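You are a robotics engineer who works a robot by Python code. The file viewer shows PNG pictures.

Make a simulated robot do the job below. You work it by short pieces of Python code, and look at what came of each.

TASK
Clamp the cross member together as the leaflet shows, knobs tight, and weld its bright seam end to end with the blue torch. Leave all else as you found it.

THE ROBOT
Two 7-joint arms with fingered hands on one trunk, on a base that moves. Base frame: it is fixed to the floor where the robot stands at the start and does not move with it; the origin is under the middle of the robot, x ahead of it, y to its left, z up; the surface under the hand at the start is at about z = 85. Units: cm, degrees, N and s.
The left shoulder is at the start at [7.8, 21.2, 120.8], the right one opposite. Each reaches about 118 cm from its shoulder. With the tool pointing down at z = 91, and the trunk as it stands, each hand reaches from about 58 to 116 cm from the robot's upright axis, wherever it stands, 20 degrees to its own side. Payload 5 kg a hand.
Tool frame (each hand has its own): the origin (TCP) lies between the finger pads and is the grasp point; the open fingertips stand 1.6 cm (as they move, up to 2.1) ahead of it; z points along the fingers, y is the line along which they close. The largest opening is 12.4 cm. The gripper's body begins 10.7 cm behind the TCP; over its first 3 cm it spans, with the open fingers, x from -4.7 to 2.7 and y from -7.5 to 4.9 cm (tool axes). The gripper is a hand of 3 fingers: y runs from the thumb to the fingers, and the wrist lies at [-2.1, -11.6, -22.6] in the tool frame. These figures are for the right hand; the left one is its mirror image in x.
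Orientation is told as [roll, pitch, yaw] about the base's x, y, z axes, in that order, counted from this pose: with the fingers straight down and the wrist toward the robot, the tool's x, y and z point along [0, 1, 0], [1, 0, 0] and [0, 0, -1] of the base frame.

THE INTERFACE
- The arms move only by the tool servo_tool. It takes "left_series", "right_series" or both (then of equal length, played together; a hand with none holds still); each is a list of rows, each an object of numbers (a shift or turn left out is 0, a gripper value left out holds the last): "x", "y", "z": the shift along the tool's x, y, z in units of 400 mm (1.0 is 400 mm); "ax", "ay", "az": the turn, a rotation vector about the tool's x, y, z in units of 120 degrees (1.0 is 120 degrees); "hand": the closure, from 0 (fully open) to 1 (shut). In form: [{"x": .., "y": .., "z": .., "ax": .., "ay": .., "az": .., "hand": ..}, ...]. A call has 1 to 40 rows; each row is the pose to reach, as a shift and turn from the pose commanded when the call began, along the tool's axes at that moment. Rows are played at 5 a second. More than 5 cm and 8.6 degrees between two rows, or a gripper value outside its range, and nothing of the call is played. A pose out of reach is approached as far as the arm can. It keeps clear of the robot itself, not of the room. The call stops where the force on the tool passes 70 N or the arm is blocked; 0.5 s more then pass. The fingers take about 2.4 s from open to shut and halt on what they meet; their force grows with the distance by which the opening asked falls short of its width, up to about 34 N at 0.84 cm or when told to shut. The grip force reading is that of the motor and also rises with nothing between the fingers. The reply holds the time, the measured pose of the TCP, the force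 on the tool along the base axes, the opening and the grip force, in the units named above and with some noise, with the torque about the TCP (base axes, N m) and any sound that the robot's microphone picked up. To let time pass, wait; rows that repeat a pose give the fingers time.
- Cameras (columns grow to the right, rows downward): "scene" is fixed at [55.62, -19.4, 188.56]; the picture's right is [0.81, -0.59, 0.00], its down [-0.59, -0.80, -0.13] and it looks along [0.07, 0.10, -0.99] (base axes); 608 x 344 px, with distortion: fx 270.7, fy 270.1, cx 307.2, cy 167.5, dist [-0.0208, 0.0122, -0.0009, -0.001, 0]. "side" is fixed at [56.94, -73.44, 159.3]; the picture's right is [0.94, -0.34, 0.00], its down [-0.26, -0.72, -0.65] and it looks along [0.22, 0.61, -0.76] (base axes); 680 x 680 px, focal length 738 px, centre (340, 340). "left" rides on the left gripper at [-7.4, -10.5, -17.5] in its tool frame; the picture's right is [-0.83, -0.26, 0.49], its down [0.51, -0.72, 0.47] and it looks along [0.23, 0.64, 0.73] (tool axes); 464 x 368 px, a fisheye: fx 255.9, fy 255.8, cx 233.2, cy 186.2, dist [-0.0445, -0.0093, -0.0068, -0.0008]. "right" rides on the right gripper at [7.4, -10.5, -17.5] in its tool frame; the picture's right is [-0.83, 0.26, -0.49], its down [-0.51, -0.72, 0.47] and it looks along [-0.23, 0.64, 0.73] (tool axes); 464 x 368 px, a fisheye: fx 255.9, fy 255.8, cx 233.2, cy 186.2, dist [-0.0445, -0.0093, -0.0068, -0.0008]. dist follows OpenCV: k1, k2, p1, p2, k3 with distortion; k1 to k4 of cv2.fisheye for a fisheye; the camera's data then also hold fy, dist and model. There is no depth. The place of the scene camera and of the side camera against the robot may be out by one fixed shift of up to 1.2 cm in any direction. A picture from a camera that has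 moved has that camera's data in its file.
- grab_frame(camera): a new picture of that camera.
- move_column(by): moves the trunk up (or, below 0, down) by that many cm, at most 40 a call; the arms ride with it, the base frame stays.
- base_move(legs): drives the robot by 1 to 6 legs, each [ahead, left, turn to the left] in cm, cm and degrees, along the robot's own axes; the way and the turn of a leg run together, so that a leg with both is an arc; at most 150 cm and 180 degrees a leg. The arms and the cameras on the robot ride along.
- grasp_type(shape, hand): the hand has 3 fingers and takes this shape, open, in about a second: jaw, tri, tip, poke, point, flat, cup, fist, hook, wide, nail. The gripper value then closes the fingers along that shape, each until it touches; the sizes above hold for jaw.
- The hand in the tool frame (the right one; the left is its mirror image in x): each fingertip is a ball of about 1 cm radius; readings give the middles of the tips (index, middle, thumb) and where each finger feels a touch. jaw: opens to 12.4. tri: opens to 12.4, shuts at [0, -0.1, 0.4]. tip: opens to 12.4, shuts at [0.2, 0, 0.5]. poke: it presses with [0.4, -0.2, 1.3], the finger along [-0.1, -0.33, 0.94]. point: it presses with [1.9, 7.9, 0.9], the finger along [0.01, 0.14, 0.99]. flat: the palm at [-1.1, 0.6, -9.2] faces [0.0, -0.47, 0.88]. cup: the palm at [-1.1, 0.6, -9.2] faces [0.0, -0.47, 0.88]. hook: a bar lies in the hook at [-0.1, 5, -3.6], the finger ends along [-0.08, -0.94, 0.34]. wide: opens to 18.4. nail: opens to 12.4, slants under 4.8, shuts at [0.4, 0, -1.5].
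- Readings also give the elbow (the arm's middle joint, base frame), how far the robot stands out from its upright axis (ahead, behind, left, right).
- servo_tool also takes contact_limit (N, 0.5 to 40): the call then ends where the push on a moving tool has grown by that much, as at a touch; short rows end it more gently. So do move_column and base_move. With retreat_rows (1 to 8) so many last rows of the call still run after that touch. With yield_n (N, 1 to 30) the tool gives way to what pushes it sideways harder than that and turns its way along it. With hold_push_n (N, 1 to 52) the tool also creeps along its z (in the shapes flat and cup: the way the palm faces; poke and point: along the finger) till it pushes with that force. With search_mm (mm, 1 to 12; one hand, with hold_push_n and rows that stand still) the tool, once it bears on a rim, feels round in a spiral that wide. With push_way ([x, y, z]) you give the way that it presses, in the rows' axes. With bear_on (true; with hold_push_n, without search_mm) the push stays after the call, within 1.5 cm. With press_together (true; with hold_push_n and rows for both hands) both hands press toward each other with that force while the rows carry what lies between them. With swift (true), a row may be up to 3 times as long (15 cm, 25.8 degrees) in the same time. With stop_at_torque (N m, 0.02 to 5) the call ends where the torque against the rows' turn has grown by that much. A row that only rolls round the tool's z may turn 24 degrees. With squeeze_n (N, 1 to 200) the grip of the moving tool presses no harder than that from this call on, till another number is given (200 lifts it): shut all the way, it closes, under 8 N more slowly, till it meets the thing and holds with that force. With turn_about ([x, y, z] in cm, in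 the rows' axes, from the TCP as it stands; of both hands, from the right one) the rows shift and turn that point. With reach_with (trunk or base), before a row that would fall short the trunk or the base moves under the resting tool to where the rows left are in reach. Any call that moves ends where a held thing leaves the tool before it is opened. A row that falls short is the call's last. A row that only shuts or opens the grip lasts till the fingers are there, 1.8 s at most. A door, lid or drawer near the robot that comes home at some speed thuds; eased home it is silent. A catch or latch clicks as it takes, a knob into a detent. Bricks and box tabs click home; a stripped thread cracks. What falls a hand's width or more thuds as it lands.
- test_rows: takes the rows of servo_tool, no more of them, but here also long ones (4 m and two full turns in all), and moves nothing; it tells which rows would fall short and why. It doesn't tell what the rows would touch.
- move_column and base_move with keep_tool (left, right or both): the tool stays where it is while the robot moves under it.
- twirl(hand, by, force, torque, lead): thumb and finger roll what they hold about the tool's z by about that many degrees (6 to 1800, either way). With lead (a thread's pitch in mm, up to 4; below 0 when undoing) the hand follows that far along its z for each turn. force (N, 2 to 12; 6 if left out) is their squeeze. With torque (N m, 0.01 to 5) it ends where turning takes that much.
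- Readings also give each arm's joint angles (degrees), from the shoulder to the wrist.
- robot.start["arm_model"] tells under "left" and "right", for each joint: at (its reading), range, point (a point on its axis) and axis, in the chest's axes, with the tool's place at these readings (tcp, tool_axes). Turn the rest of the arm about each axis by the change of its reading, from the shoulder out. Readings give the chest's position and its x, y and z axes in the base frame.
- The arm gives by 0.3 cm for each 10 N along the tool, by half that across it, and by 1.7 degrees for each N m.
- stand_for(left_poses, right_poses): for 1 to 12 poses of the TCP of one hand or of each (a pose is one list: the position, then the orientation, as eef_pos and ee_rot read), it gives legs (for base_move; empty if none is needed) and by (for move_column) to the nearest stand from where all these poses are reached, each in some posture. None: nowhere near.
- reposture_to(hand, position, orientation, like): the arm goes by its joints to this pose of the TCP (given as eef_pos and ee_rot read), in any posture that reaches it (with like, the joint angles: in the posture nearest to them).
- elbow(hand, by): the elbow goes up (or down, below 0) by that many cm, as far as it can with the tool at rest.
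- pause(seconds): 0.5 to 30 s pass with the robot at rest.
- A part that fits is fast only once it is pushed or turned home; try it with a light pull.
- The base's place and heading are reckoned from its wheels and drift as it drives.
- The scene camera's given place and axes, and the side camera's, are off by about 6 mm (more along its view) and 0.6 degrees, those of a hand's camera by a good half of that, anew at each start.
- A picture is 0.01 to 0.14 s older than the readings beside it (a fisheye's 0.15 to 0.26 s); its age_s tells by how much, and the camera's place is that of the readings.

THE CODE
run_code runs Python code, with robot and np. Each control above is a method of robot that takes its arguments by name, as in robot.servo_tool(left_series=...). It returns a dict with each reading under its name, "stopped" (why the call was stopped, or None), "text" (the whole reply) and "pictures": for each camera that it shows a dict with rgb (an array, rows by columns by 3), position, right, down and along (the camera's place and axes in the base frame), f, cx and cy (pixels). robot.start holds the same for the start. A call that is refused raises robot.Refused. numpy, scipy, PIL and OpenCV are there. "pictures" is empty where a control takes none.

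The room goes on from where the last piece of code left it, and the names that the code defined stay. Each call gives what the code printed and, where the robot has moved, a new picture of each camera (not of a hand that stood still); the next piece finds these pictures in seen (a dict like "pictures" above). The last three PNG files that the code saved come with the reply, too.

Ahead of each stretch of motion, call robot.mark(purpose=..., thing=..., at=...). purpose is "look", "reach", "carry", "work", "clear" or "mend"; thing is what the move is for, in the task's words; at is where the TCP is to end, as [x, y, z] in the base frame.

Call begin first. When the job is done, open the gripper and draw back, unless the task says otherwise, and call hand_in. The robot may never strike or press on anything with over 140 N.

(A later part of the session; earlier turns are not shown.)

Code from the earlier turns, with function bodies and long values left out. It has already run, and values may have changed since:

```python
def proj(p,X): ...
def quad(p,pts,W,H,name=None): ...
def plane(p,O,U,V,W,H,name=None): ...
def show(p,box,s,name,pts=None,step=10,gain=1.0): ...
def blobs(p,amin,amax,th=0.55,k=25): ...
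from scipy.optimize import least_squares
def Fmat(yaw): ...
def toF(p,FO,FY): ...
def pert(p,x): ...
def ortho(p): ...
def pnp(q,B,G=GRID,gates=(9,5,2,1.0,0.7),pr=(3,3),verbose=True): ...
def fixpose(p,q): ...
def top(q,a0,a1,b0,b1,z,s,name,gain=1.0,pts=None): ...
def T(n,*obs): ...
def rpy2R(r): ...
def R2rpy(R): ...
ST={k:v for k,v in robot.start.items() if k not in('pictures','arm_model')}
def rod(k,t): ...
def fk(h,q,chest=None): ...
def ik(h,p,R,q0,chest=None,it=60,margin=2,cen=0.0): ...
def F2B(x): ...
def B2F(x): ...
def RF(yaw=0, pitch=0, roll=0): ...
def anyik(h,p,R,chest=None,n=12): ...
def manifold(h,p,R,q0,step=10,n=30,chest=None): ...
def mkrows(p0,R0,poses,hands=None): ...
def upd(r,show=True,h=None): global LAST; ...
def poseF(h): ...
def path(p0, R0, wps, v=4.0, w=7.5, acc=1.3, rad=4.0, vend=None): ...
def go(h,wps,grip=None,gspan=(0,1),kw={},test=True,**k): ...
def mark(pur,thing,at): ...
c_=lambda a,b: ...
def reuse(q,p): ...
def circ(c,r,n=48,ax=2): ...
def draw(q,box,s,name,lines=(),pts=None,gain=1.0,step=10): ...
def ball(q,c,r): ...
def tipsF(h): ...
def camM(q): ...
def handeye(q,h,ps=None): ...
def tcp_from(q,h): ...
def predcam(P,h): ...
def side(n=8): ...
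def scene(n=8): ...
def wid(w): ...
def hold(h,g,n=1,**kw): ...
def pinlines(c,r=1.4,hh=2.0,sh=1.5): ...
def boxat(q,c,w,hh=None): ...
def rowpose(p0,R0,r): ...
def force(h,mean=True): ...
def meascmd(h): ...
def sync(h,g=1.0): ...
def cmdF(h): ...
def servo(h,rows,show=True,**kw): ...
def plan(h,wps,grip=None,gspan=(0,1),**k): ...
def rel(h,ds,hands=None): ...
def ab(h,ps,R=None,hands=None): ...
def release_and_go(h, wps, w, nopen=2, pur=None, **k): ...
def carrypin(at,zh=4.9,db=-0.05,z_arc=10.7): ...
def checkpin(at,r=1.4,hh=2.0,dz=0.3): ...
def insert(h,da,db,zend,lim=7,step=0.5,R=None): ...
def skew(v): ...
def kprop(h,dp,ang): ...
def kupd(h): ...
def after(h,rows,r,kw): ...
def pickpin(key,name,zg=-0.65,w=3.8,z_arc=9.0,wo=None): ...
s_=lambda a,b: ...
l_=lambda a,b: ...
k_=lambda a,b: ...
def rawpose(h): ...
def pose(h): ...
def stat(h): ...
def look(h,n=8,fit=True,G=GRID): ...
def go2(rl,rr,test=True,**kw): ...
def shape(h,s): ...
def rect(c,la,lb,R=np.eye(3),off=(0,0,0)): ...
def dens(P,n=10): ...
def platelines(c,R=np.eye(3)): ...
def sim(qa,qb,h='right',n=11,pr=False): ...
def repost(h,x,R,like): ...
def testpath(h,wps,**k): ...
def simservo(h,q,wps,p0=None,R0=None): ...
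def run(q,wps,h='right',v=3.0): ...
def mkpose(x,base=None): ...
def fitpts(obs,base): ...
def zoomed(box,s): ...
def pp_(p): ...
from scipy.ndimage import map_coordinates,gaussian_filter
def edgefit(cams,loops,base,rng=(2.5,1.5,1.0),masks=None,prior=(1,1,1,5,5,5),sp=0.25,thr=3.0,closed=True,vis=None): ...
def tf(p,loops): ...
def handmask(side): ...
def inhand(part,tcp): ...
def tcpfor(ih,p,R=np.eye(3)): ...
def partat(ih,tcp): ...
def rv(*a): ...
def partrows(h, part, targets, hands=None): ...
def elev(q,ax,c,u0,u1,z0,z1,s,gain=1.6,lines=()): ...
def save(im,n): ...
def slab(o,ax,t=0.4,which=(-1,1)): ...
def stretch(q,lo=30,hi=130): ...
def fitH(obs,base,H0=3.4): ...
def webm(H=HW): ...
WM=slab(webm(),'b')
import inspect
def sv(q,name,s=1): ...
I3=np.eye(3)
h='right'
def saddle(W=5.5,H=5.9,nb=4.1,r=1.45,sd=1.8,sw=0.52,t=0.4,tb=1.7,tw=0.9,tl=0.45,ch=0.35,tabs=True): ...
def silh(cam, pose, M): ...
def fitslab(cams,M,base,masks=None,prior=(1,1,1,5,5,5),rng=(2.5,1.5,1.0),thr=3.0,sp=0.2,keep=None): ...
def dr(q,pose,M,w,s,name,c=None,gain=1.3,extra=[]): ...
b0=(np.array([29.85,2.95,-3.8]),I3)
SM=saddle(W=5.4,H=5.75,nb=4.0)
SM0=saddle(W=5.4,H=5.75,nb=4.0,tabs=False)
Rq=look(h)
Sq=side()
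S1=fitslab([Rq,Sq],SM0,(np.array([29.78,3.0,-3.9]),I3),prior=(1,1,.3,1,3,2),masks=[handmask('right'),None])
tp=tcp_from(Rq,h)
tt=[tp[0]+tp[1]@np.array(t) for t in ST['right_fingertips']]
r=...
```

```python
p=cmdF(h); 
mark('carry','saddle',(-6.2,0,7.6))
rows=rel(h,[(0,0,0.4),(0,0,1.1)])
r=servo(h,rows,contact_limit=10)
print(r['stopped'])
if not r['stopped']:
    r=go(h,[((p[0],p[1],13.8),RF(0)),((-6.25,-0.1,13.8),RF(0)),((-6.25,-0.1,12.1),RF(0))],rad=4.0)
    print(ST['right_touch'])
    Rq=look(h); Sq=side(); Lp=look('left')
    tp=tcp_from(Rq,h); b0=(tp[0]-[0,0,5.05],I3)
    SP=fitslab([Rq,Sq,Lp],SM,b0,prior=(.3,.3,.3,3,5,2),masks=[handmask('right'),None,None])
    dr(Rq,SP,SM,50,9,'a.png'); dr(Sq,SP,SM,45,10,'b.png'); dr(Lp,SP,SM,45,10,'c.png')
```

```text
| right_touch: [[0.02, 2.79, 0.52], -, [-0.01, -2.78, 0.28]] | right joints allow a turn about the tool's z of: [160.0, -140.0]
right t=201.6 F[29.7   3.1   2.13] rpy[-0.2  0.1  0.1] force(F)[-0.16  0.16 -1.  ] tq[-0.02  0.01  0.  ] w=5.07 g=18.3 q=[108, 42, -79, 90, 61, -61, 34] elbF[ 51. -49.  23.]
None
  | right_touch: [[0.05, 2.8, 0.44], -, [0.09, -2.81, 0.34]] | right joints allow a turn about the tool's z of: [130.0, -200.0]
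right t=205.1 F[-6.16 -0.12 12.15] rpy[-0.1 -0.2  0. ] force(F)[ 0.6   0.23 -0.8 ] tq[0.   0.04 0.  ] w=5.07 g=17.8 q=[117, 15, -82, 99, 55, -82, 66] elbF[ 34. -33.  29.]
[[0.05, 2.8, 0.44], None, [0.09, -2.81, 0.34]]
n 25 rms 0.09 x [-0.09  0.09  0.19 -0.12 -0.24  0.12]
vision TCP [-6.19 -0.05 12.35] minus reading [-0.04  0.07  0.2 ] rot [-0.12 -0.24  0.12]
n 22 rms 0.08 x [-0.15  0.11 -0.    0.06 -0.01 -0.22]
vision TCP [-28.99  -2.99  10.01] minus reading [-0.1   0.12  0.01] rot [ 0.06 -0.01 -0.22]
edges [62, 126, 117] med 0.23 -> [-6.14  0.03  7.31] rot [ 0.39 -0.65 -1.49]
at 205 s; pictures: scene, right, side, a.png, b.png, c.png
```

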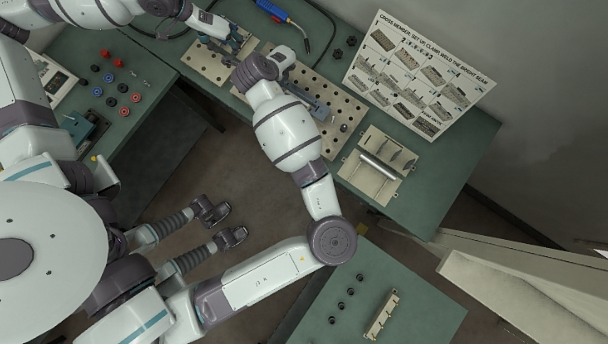

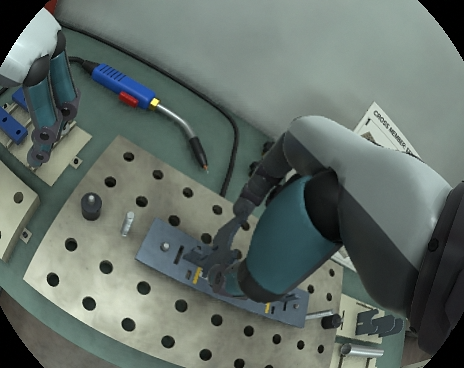

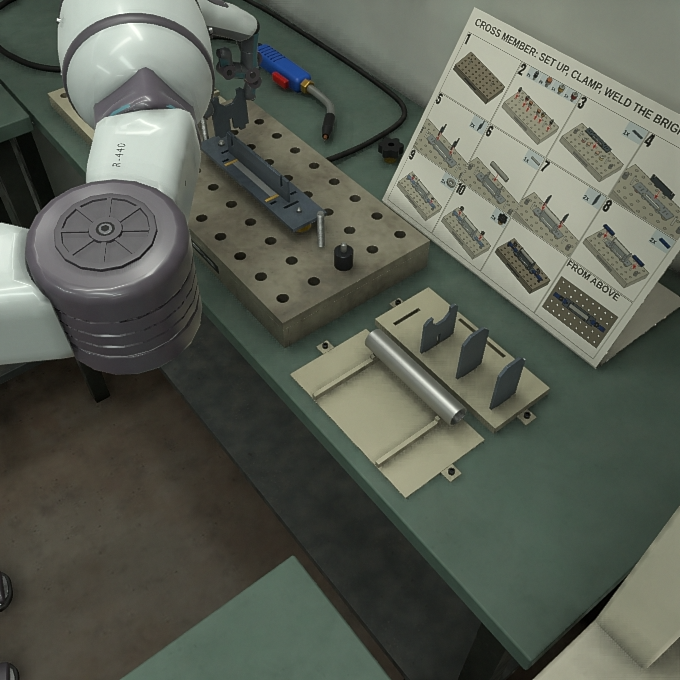

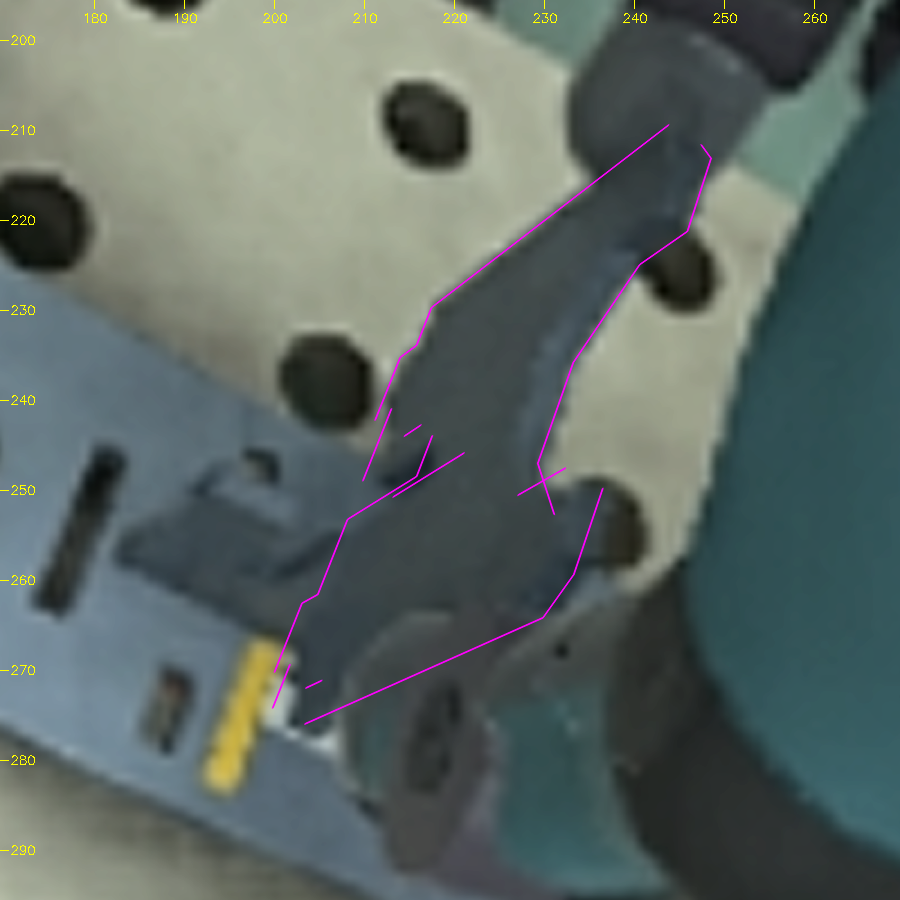

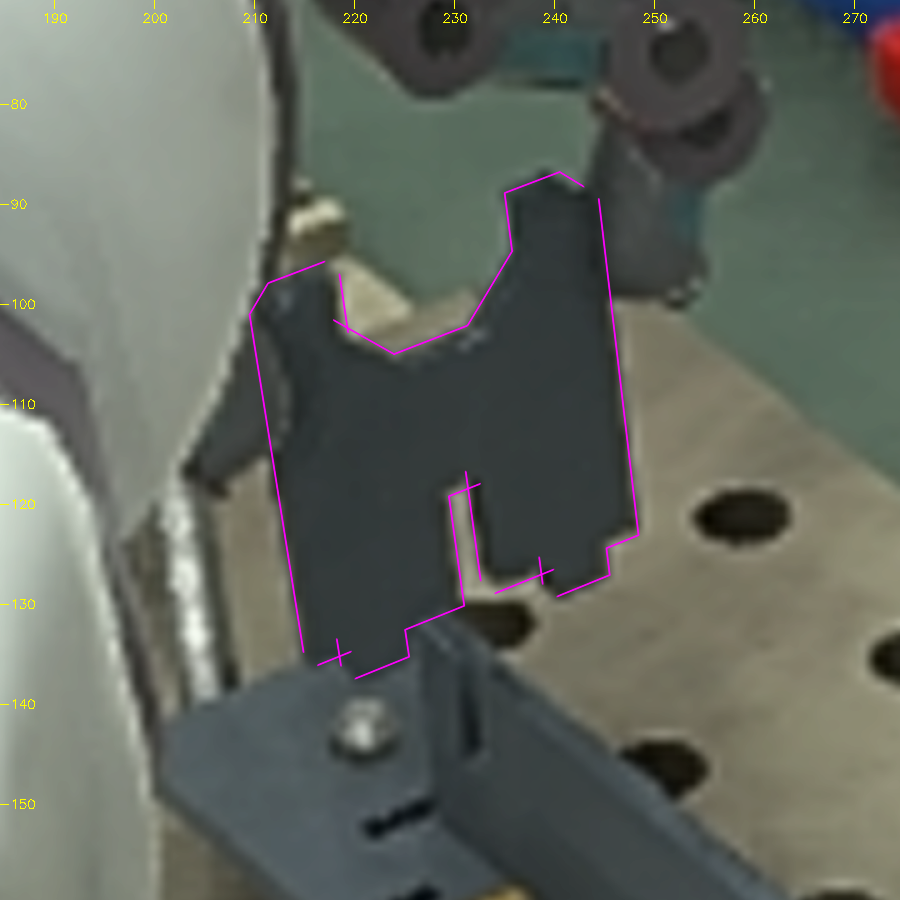

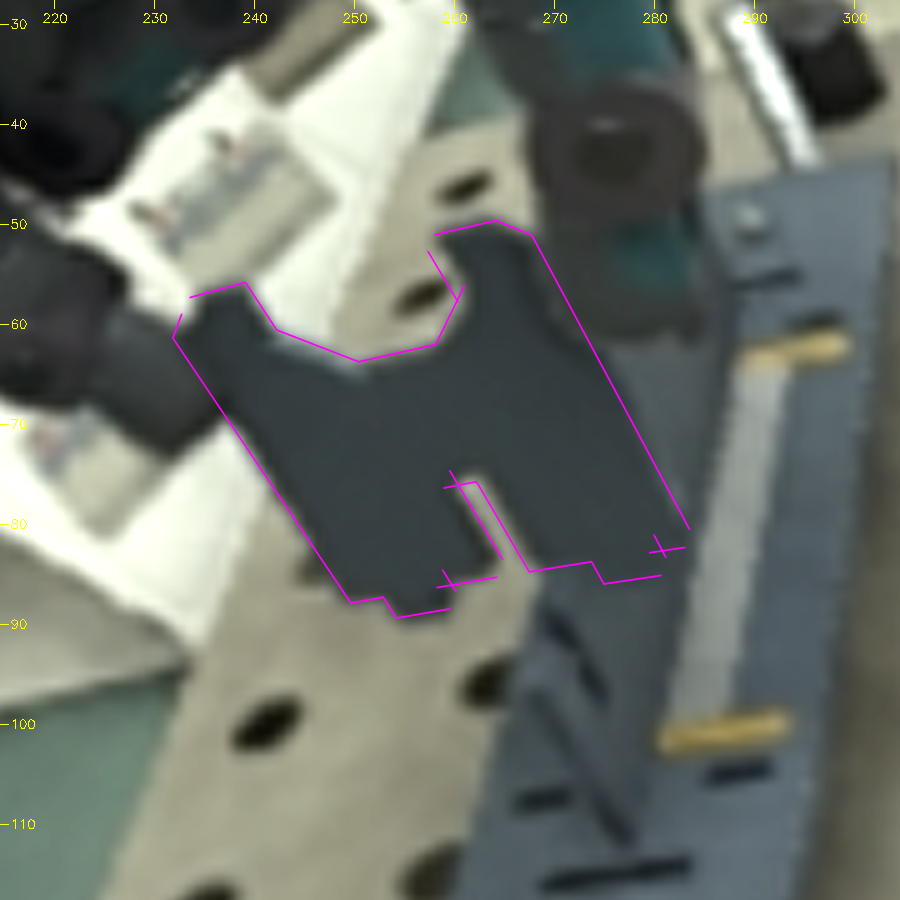

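```python
WP=fitslab([Rq,Sq,Lp],WM,(np.array([0,0.03,2.6]),I3),prior=(.3,.3,.03,3,.1,1),masks=[lambda uv,X:handmask('right')(uv,X)&(X[:,0]<-6),None,lambda uv,X:X[:,0]<-5],keep=lambda X:X[:,2]>0.01)
print(WP[0]+WP[1]@[-6.2,0,3.6],WP[0]+WP[1]@[6.2,0,3.6])
SM=saddle(W=5.4,H=5.75,nb=3.9,sw=0.6,sd=1.85,tl=0.5,tw=0.95,r=1.5); SM0=saddle(W=5.4,H=5.75,nb=3.9,sw=0.6,sd=1.85,r=1.5,tabs=False)
SP=fitslab([Rq,Sq,Lp],SM,b0,prior=(.3,.3,.3,3,5,2),masks=[handmask('right'),None,None])
SPb=fitslab([Sq,Lp],SM,b0,prior=(.3,.3,.3,3,5,2))
SPc=fitslab([Rq,Lp],SM,b0,prior=(.3,.3,.3,3,5,2),masks=[handmask('right'),None])
dr(Sq,WP,WM,60,8,'a.png'); dr(Lp,WP,WM,45,10,'b.png');
```

```text
edges [24, 136, 41] med 0.19 -> [-0.1   0.    2.69] rot [-0.95  0.02  0.5 ]
[-6.3   0.01  6.29] [6.1  0.12 6.29]
edges [73, 126, 115] med 0.22 -> [-6.09  0.01  7.36] rot [ 0.57 -0.85 -0.15]
edges [125, 120] med 0.2 -> [-6.14  0.02  7.34] rot [ 0.59 -0.75 -1.24]
edges [74, 117] med 0.15 -> [-6.02  0.07  7.27] rot [ 0.94 -1.01  0.72]
at 205 s; pictures: a.png, b.png
```

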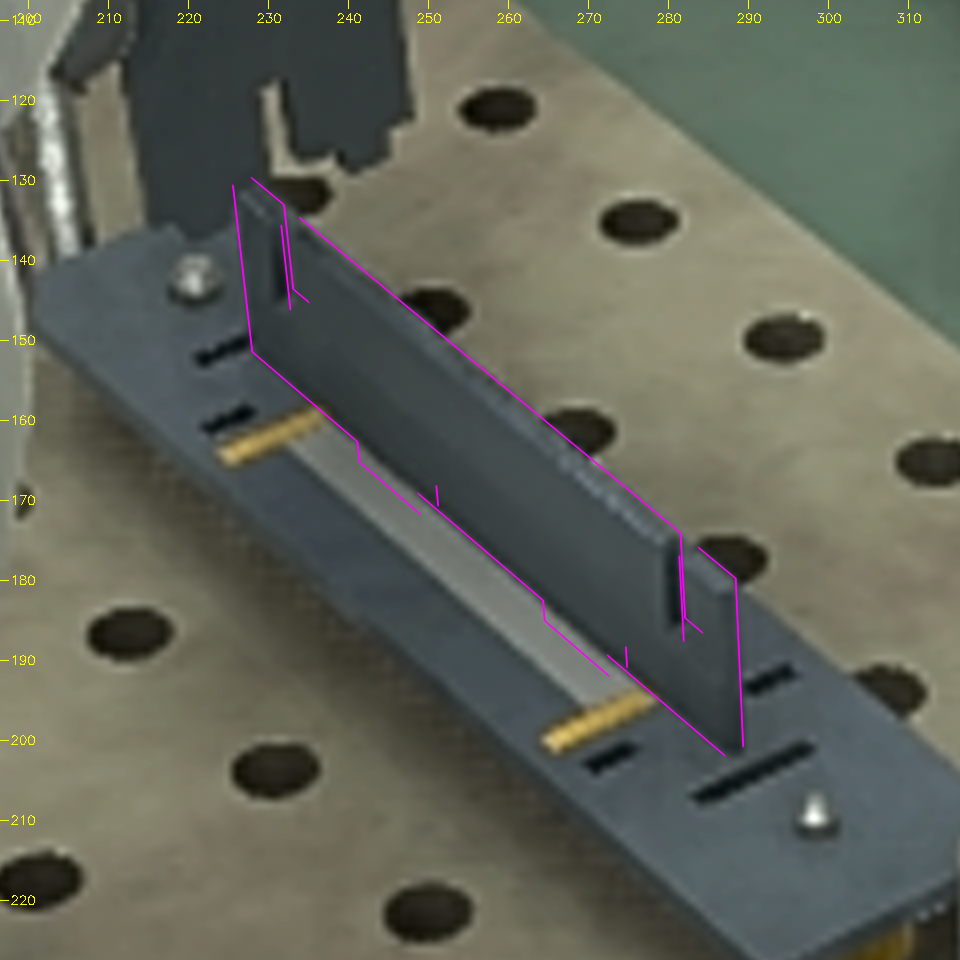

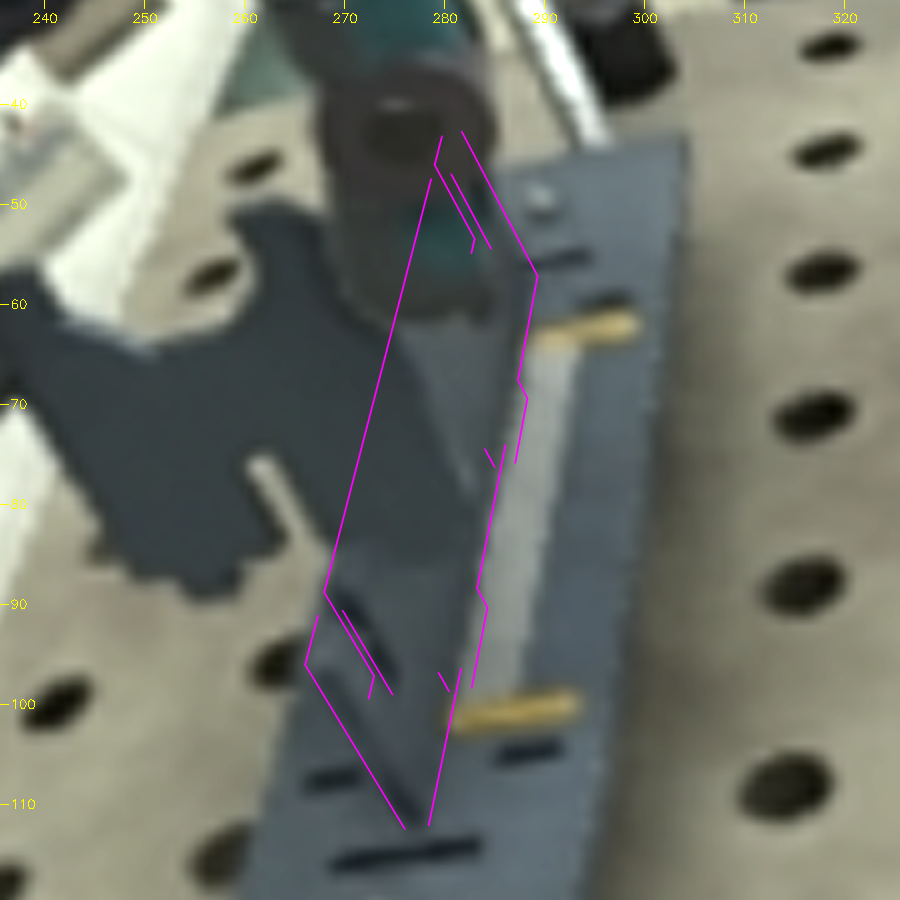

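```python
mark('work','saddle',(-6.2,0,7.5))
zs=[6.8,6.3,5.8,5.3,4.8,4.3,3.8,3.3,2.9,2.6,2.4]
rows=partrows(h,(np.array([-6.1,0.02,7.3]),rv(0.5,-0.7,-0.2)),[((-6.17,0.02,z),I3) for z in zs])
r=servo(h,rows,contact_limit=6); print(r['stopped'],ST['right_touch'])
Rq=look(h); Sq=side(); Lp=look('left')
tp=tcp_from(Rq,h); b0=(tp[0]-[0,0,5.05],I3)
SP=fitslab([Rq,Sq,Lp],SM,b0,prior=(.3,.3,.3,3,5,2),masks=[handmask('right'),None,None],keep=lambda X:X[:,2]>0.01)
dr(Rq,SP,SM,50,9,'a.png'); dr(Sq,SP,SM,45,10,'b.png'); dr(Lp,SP,SM,45,10,'c.png');
```

```text
| right_touch: [[0.0, 2.83, 0.56], -, [0.04, -2.79, 0.39]] | right joints allow a turn about the tool's z of: [130.0, -210.0]
right t=207.6 F[-6.27  0.04  7.37] rpy[0.7 0.3 0. ] force(F)[-0.18 -0.57  3.7 ] tq[ 0.01 -0.   -0.01] w=5.07 g=18.1 q=[114, 15, -84, 99, 52, -79, 66] elbF[ 34. -33.  26.]
None [[0.0, 2.83, 0.56], None, [0.04, -2.79, 0.39]]
n 21 rms 0.1 x [ 0.01  0.2   0.16 -0.22 -0.21  0.15]
vision TCP [-6.22  0.19  7.51] minus reading [0.05 0.15 0.14] rot [-0.22 -0.21  0.15]
n 22 rms 0.08 x [-0.2   0.18 -0.05 -0.01 -0.11 -0.1 ]
vision TCP [-29.04  -3.    10.  ] minus reading [-0.14  0.17 -0.04] rot [-0.01 -0.11 -0.1 ]
edges [48, 90, 75] med 0.22 -> [-6.22  0.14  2.63] rot [0.02 0.52 1.11]
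at 208 s; pictures: scene, right, side, a.png, b.png, c.png
```

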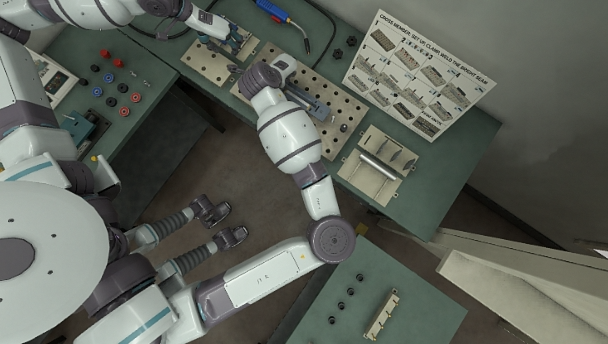

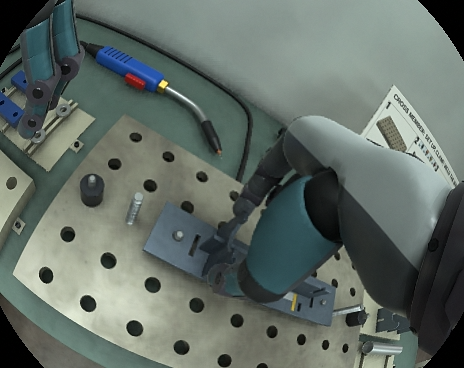

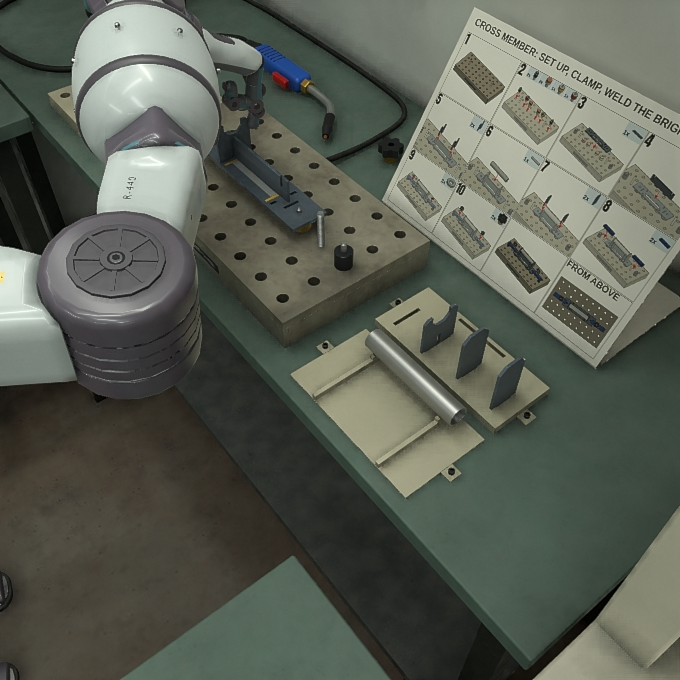

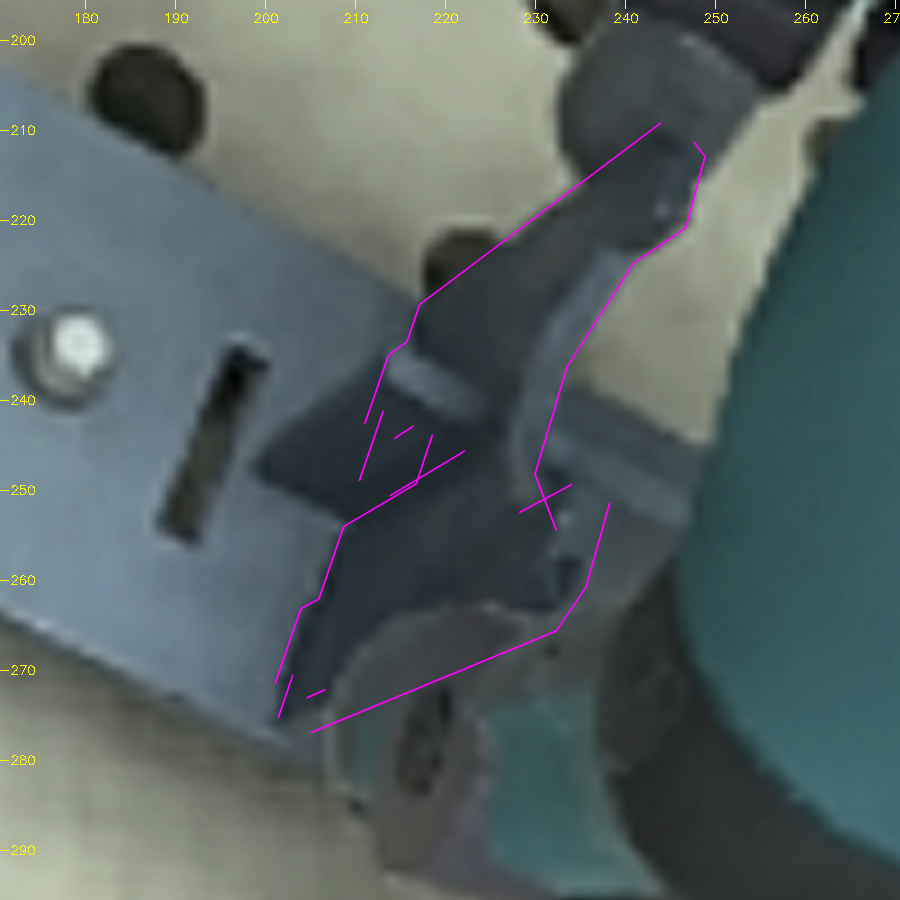

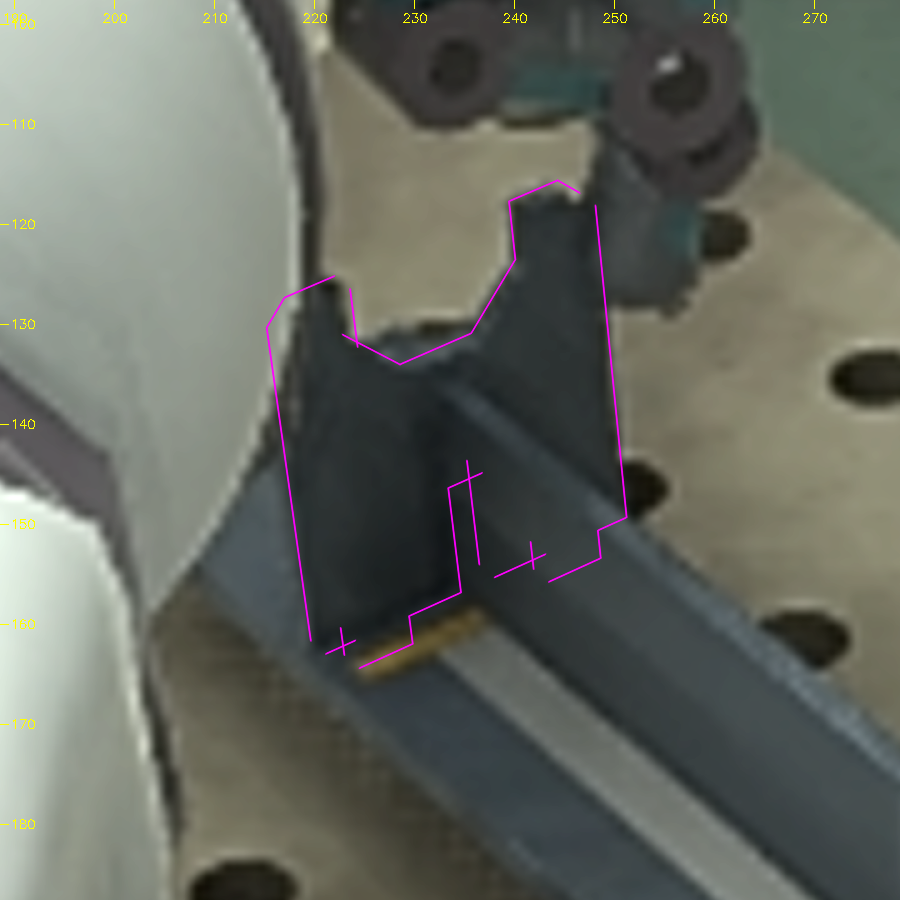

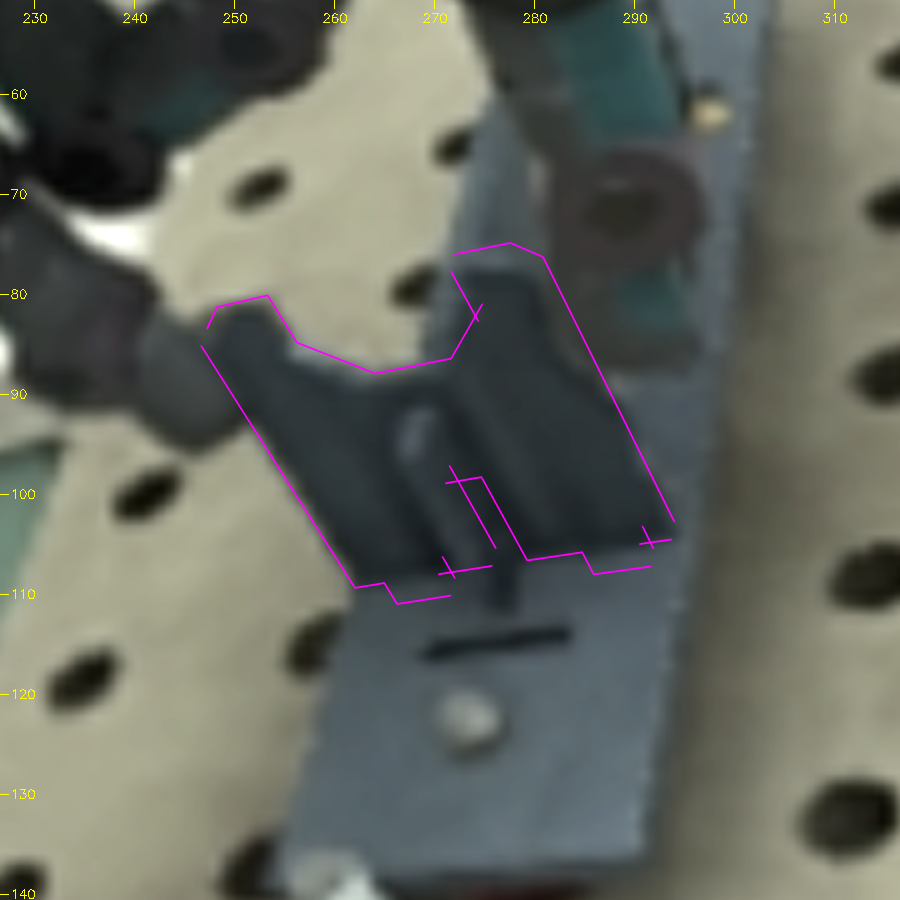

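```python
mark('clear','saddle',(-6.2,0,12))
hold(h,wid(7.4),2)
mark('reach','saddle',(35.58,2.92,1.1))
p=cmdF(h)
r=go(h,[((p[0],p[1],12.5),RF(0)),((31,2.6,12.5),RF(0)),((35.58,2.95,6.0),RF(0)),((35.58,2.95,1.1),RF(0))],rad=3.0,acc=1.1)
Rq=look(h); Sq=side()
S2=fitslab([Rq,Sq],SM0,(np.array([35.65,3.0,-3.85]),I3),prior=(1,1,.1,1,2,1),masks=[handmask('right'),None])
tp=tcp_from(Rq,h); tt=[tp[0]+tp[1]@np.array(t) for t in ST['right_fingertips']]; print(np.array(tt))
dr(Rq,S2,SM0,60,8,'a.png',extra=[ball(Rq,t,1.0) for t in (tt[0],tt[2])]); dr(Sq,S2,SM0,45,10,'b.png',extra=[ball(Sq,t,1.0) for t in (tt[0],tt[2])]);
```

```text
| left_mean force: [0.0, -0.04, -0.16] | right_mean force: [-0.34, 0.11, 0.84] | right joints allow a turn about the tool's z of: [130.0, -210.0]
right t=209.2 F[-6.29 -0.08  7.24] rpy[ 0.7  0.4 -0.1] force(F)[-0.21 -0.29  0.84] tq[-0.02  0.01 -0.01] w=7.28 g=0.0 q=[114, 16, -84, 99, 52, -79, 67] elbF[ 35. -33.  26.]
  | right joints allow a turn about the tool's z of: [170.0, -120.0]
right t=213.1 F[35.32  2.85  1.  ] rpy[0.2 0.  0. ] force(F)[ 0.31  0.32 -0.1 ] tq[ 0.03 -0.01  0.01] w=7.27 g=0.1 q=[107, 45, -80, 87, 65, -57, 28] elbF[ 52. -51.  24.]
n 8 rms 0.06 x [ 0.15  0.19  0.14 -0.35 -0.12  0.18]
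vision TCP [35.48  2.96  1.09] minus reading [0.16 0.11 0.09] rot [-0.35 -0.12  0.18]
edges [72, 120] med 0.27 -> [35.57  3.06 -3.86] rot [ 0.12  0.02 -0.59]
[[35.48  7.59  0.6 ]
 [36.84  2.61  6.8 ]
 [35.42 -1.79  0.72]]
at 213 s; pictures: scene, right, side, a.png, b.png
```

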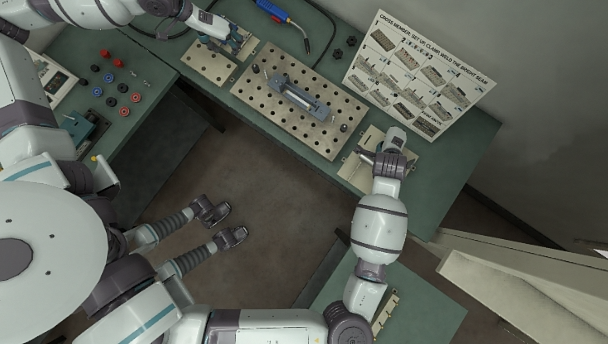

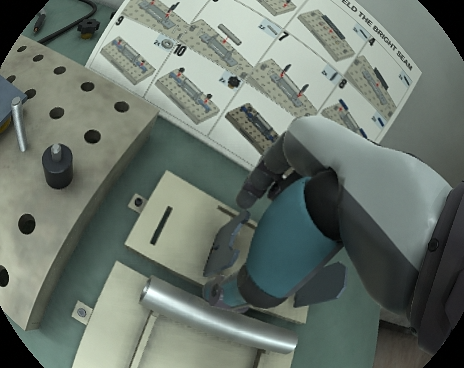

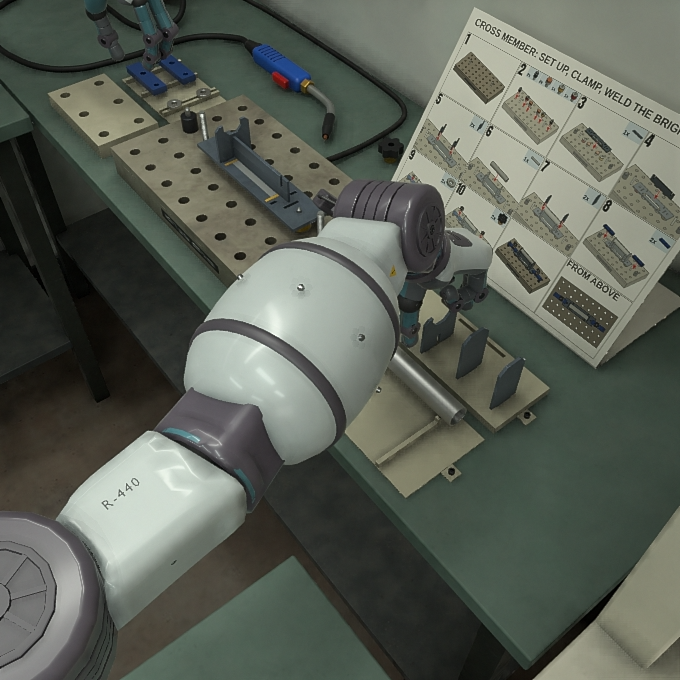

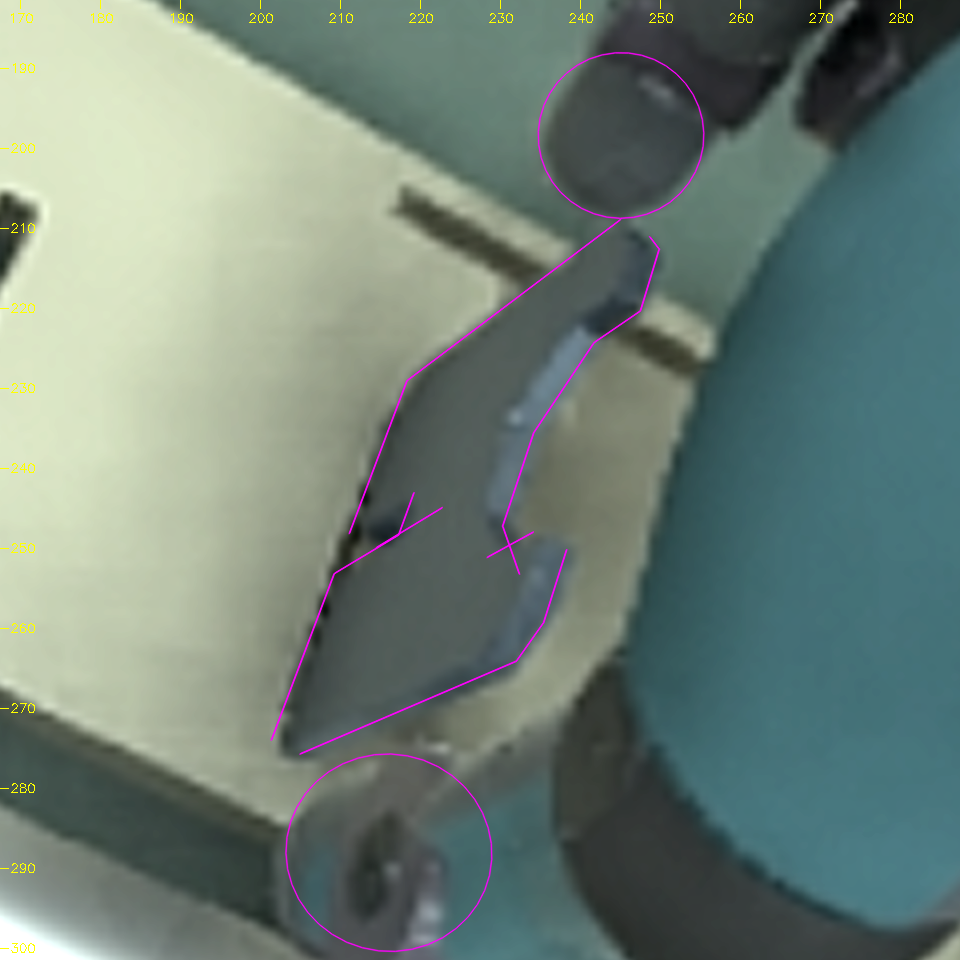

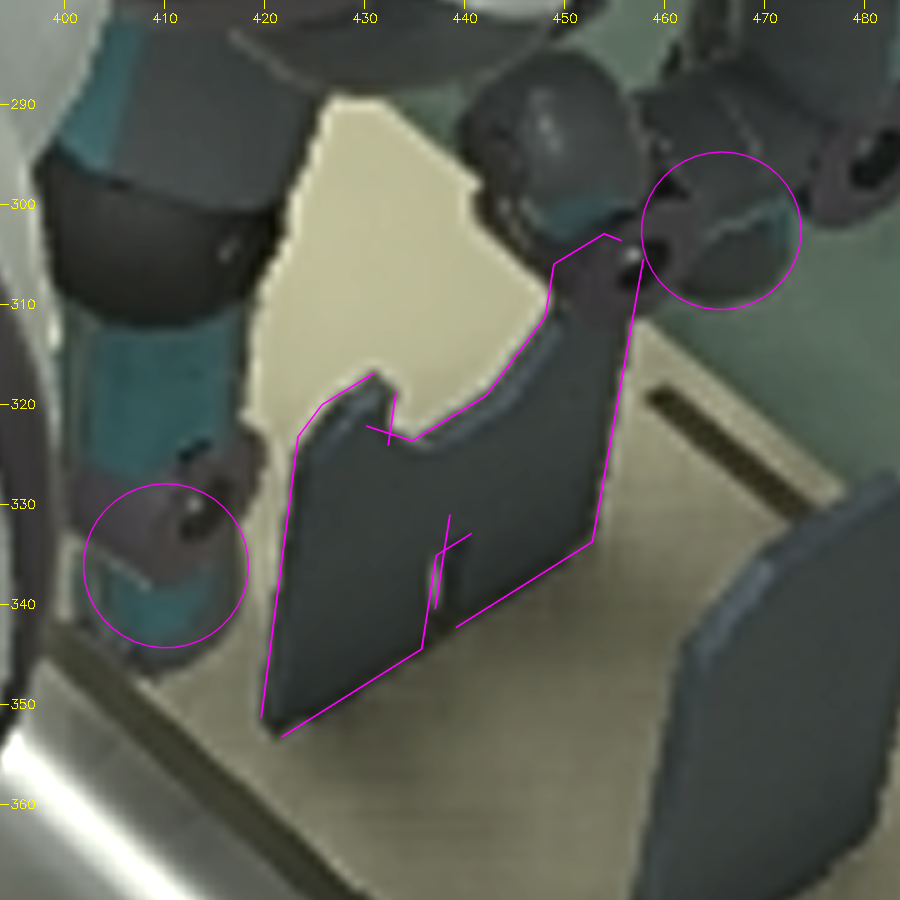

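```python
d=(0.17,0.1,0.05)
r=servo(h,rel(h,[d]*4,[wid(6.3),wid(5.0),1.0,1.0]),squeeze_n=18)
tc=ST['right_touch']; ok=tc[0] is not None and tc[2] is not None and abs(tc[0][0])<0.2 and abs(tc[2][0])<0.2 and ST['right_gripper_width']>4.9
print(ok)
if ok:
    p=cmdF(h); mark('carry','saddle',(6.2,0,7.4))
    r=servo(h,rel(h,[(0,0,0.4),(0,0,1.1)]),contact_limit=10); print(r['stopped'])
    if not r['stopped']:
        r=go(h,[((p[0],p[1],13.8),RF(0)),((6.15,-0.05,13.8),RF(0)),((6.15,-0.05,12.0),RF(0))],rad=4.0)
        Rq=look(h); Sq=side(); Lp=look('left')
        tp=tcp_from(Rq,h); b0=(tp[0]-[0,0,4.95],I3)
        SP=fitslab([Rq,Sq,Lp],SM,b0,prior=(.3,.3,.3,3,5,2),masks=[handmask('right'),None,None])
        dr(Rq,SP,SM,50,9,'a.png'); dr(Sq,SP,SM,45,10,'b.png'); dr(Lp,SP,SM,45,10,'c.png')
```

```text
| left_mean force: [0.42, -0.23, 0.31] | right_mean force: [0.8, 0.09, -0.14] | right_touch: [[0.11, 2.8, 0.53], -, [0.04, -2.87, 0.37]] | right joints allow a turn about the tool's z of: [170.0, -120.0]
right t=214.8 F[35.62  2.85  1.09] rpy[ 0.2 -0.1  0. ] force(F)[ 0.16  0.79 -0.14] tq[-0.01  0.03 -0.02] w=4.95 g=18.3 q=[107, 45, -79, 86, 65, -57, 28] elbF[ 52. -51.  24.]
True
  | right_touch: [[0.01, 2.76, 0.44], -, [0.02, -2.88, 0.43]] | right joints allow a turn about the tool's z of: [170.0, -120.0]
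right t=215.7 F[35.59  2.95  2.2 ] rpy[0.2 0.  0. ] force(F)[ 0.64 -0.31 -1.1 ] tq[ 0.01 -0.03  0.01] w=4.96 g=18.1 q=[108, 45, -79, 86, 66, -58, 27] elbF[ 52. -50.  24.]
None
  | right_touch: [[0.12, 2.85, 0.54], -, [0.04, -2.86, 0.36]] | right joints allow a turn about the tool's z of: [150.0, -200.0]
right t=218.8 F[ 6.16  0.33 11.79] rpy[-0.3  0.1 -0.1] force(F)[-0.06  0.13 -0.7 ] tq[0.01 0.04 0.  ] w=4.96 g=17.3 q=[117, 27, -81, 101, 58, -77, 57] elbF[ 42. -39.  28.]
cmd-meas gap [ 0.01  0.38 -0.21]
n 27 rms 0.08 x [ 0.04  0.22  0.54 -0.27 -0.14  0.17]
vision TCP [ 6.22  0.49 12.3 ] minus reading [0.05 0.16 0.51] rot [-0.27 -0.14  0.17]
n 24 rms 0.09 x [-0.23  0.19  0.   -0.1  -0.13 -0.12]
vision TCP [-29.03  -2.97  10.01] minus reading [-0.17  0.15 -0.01] rot [-0.1  -0.13 -0.12]
edges [67, 110, 111] med 0.27 -> [6.2  0.36 7.08] rot [-0.91 -0.1   2.12]
at 219 s; pictures: scene, right, side, a.png, b.png, c.png
```

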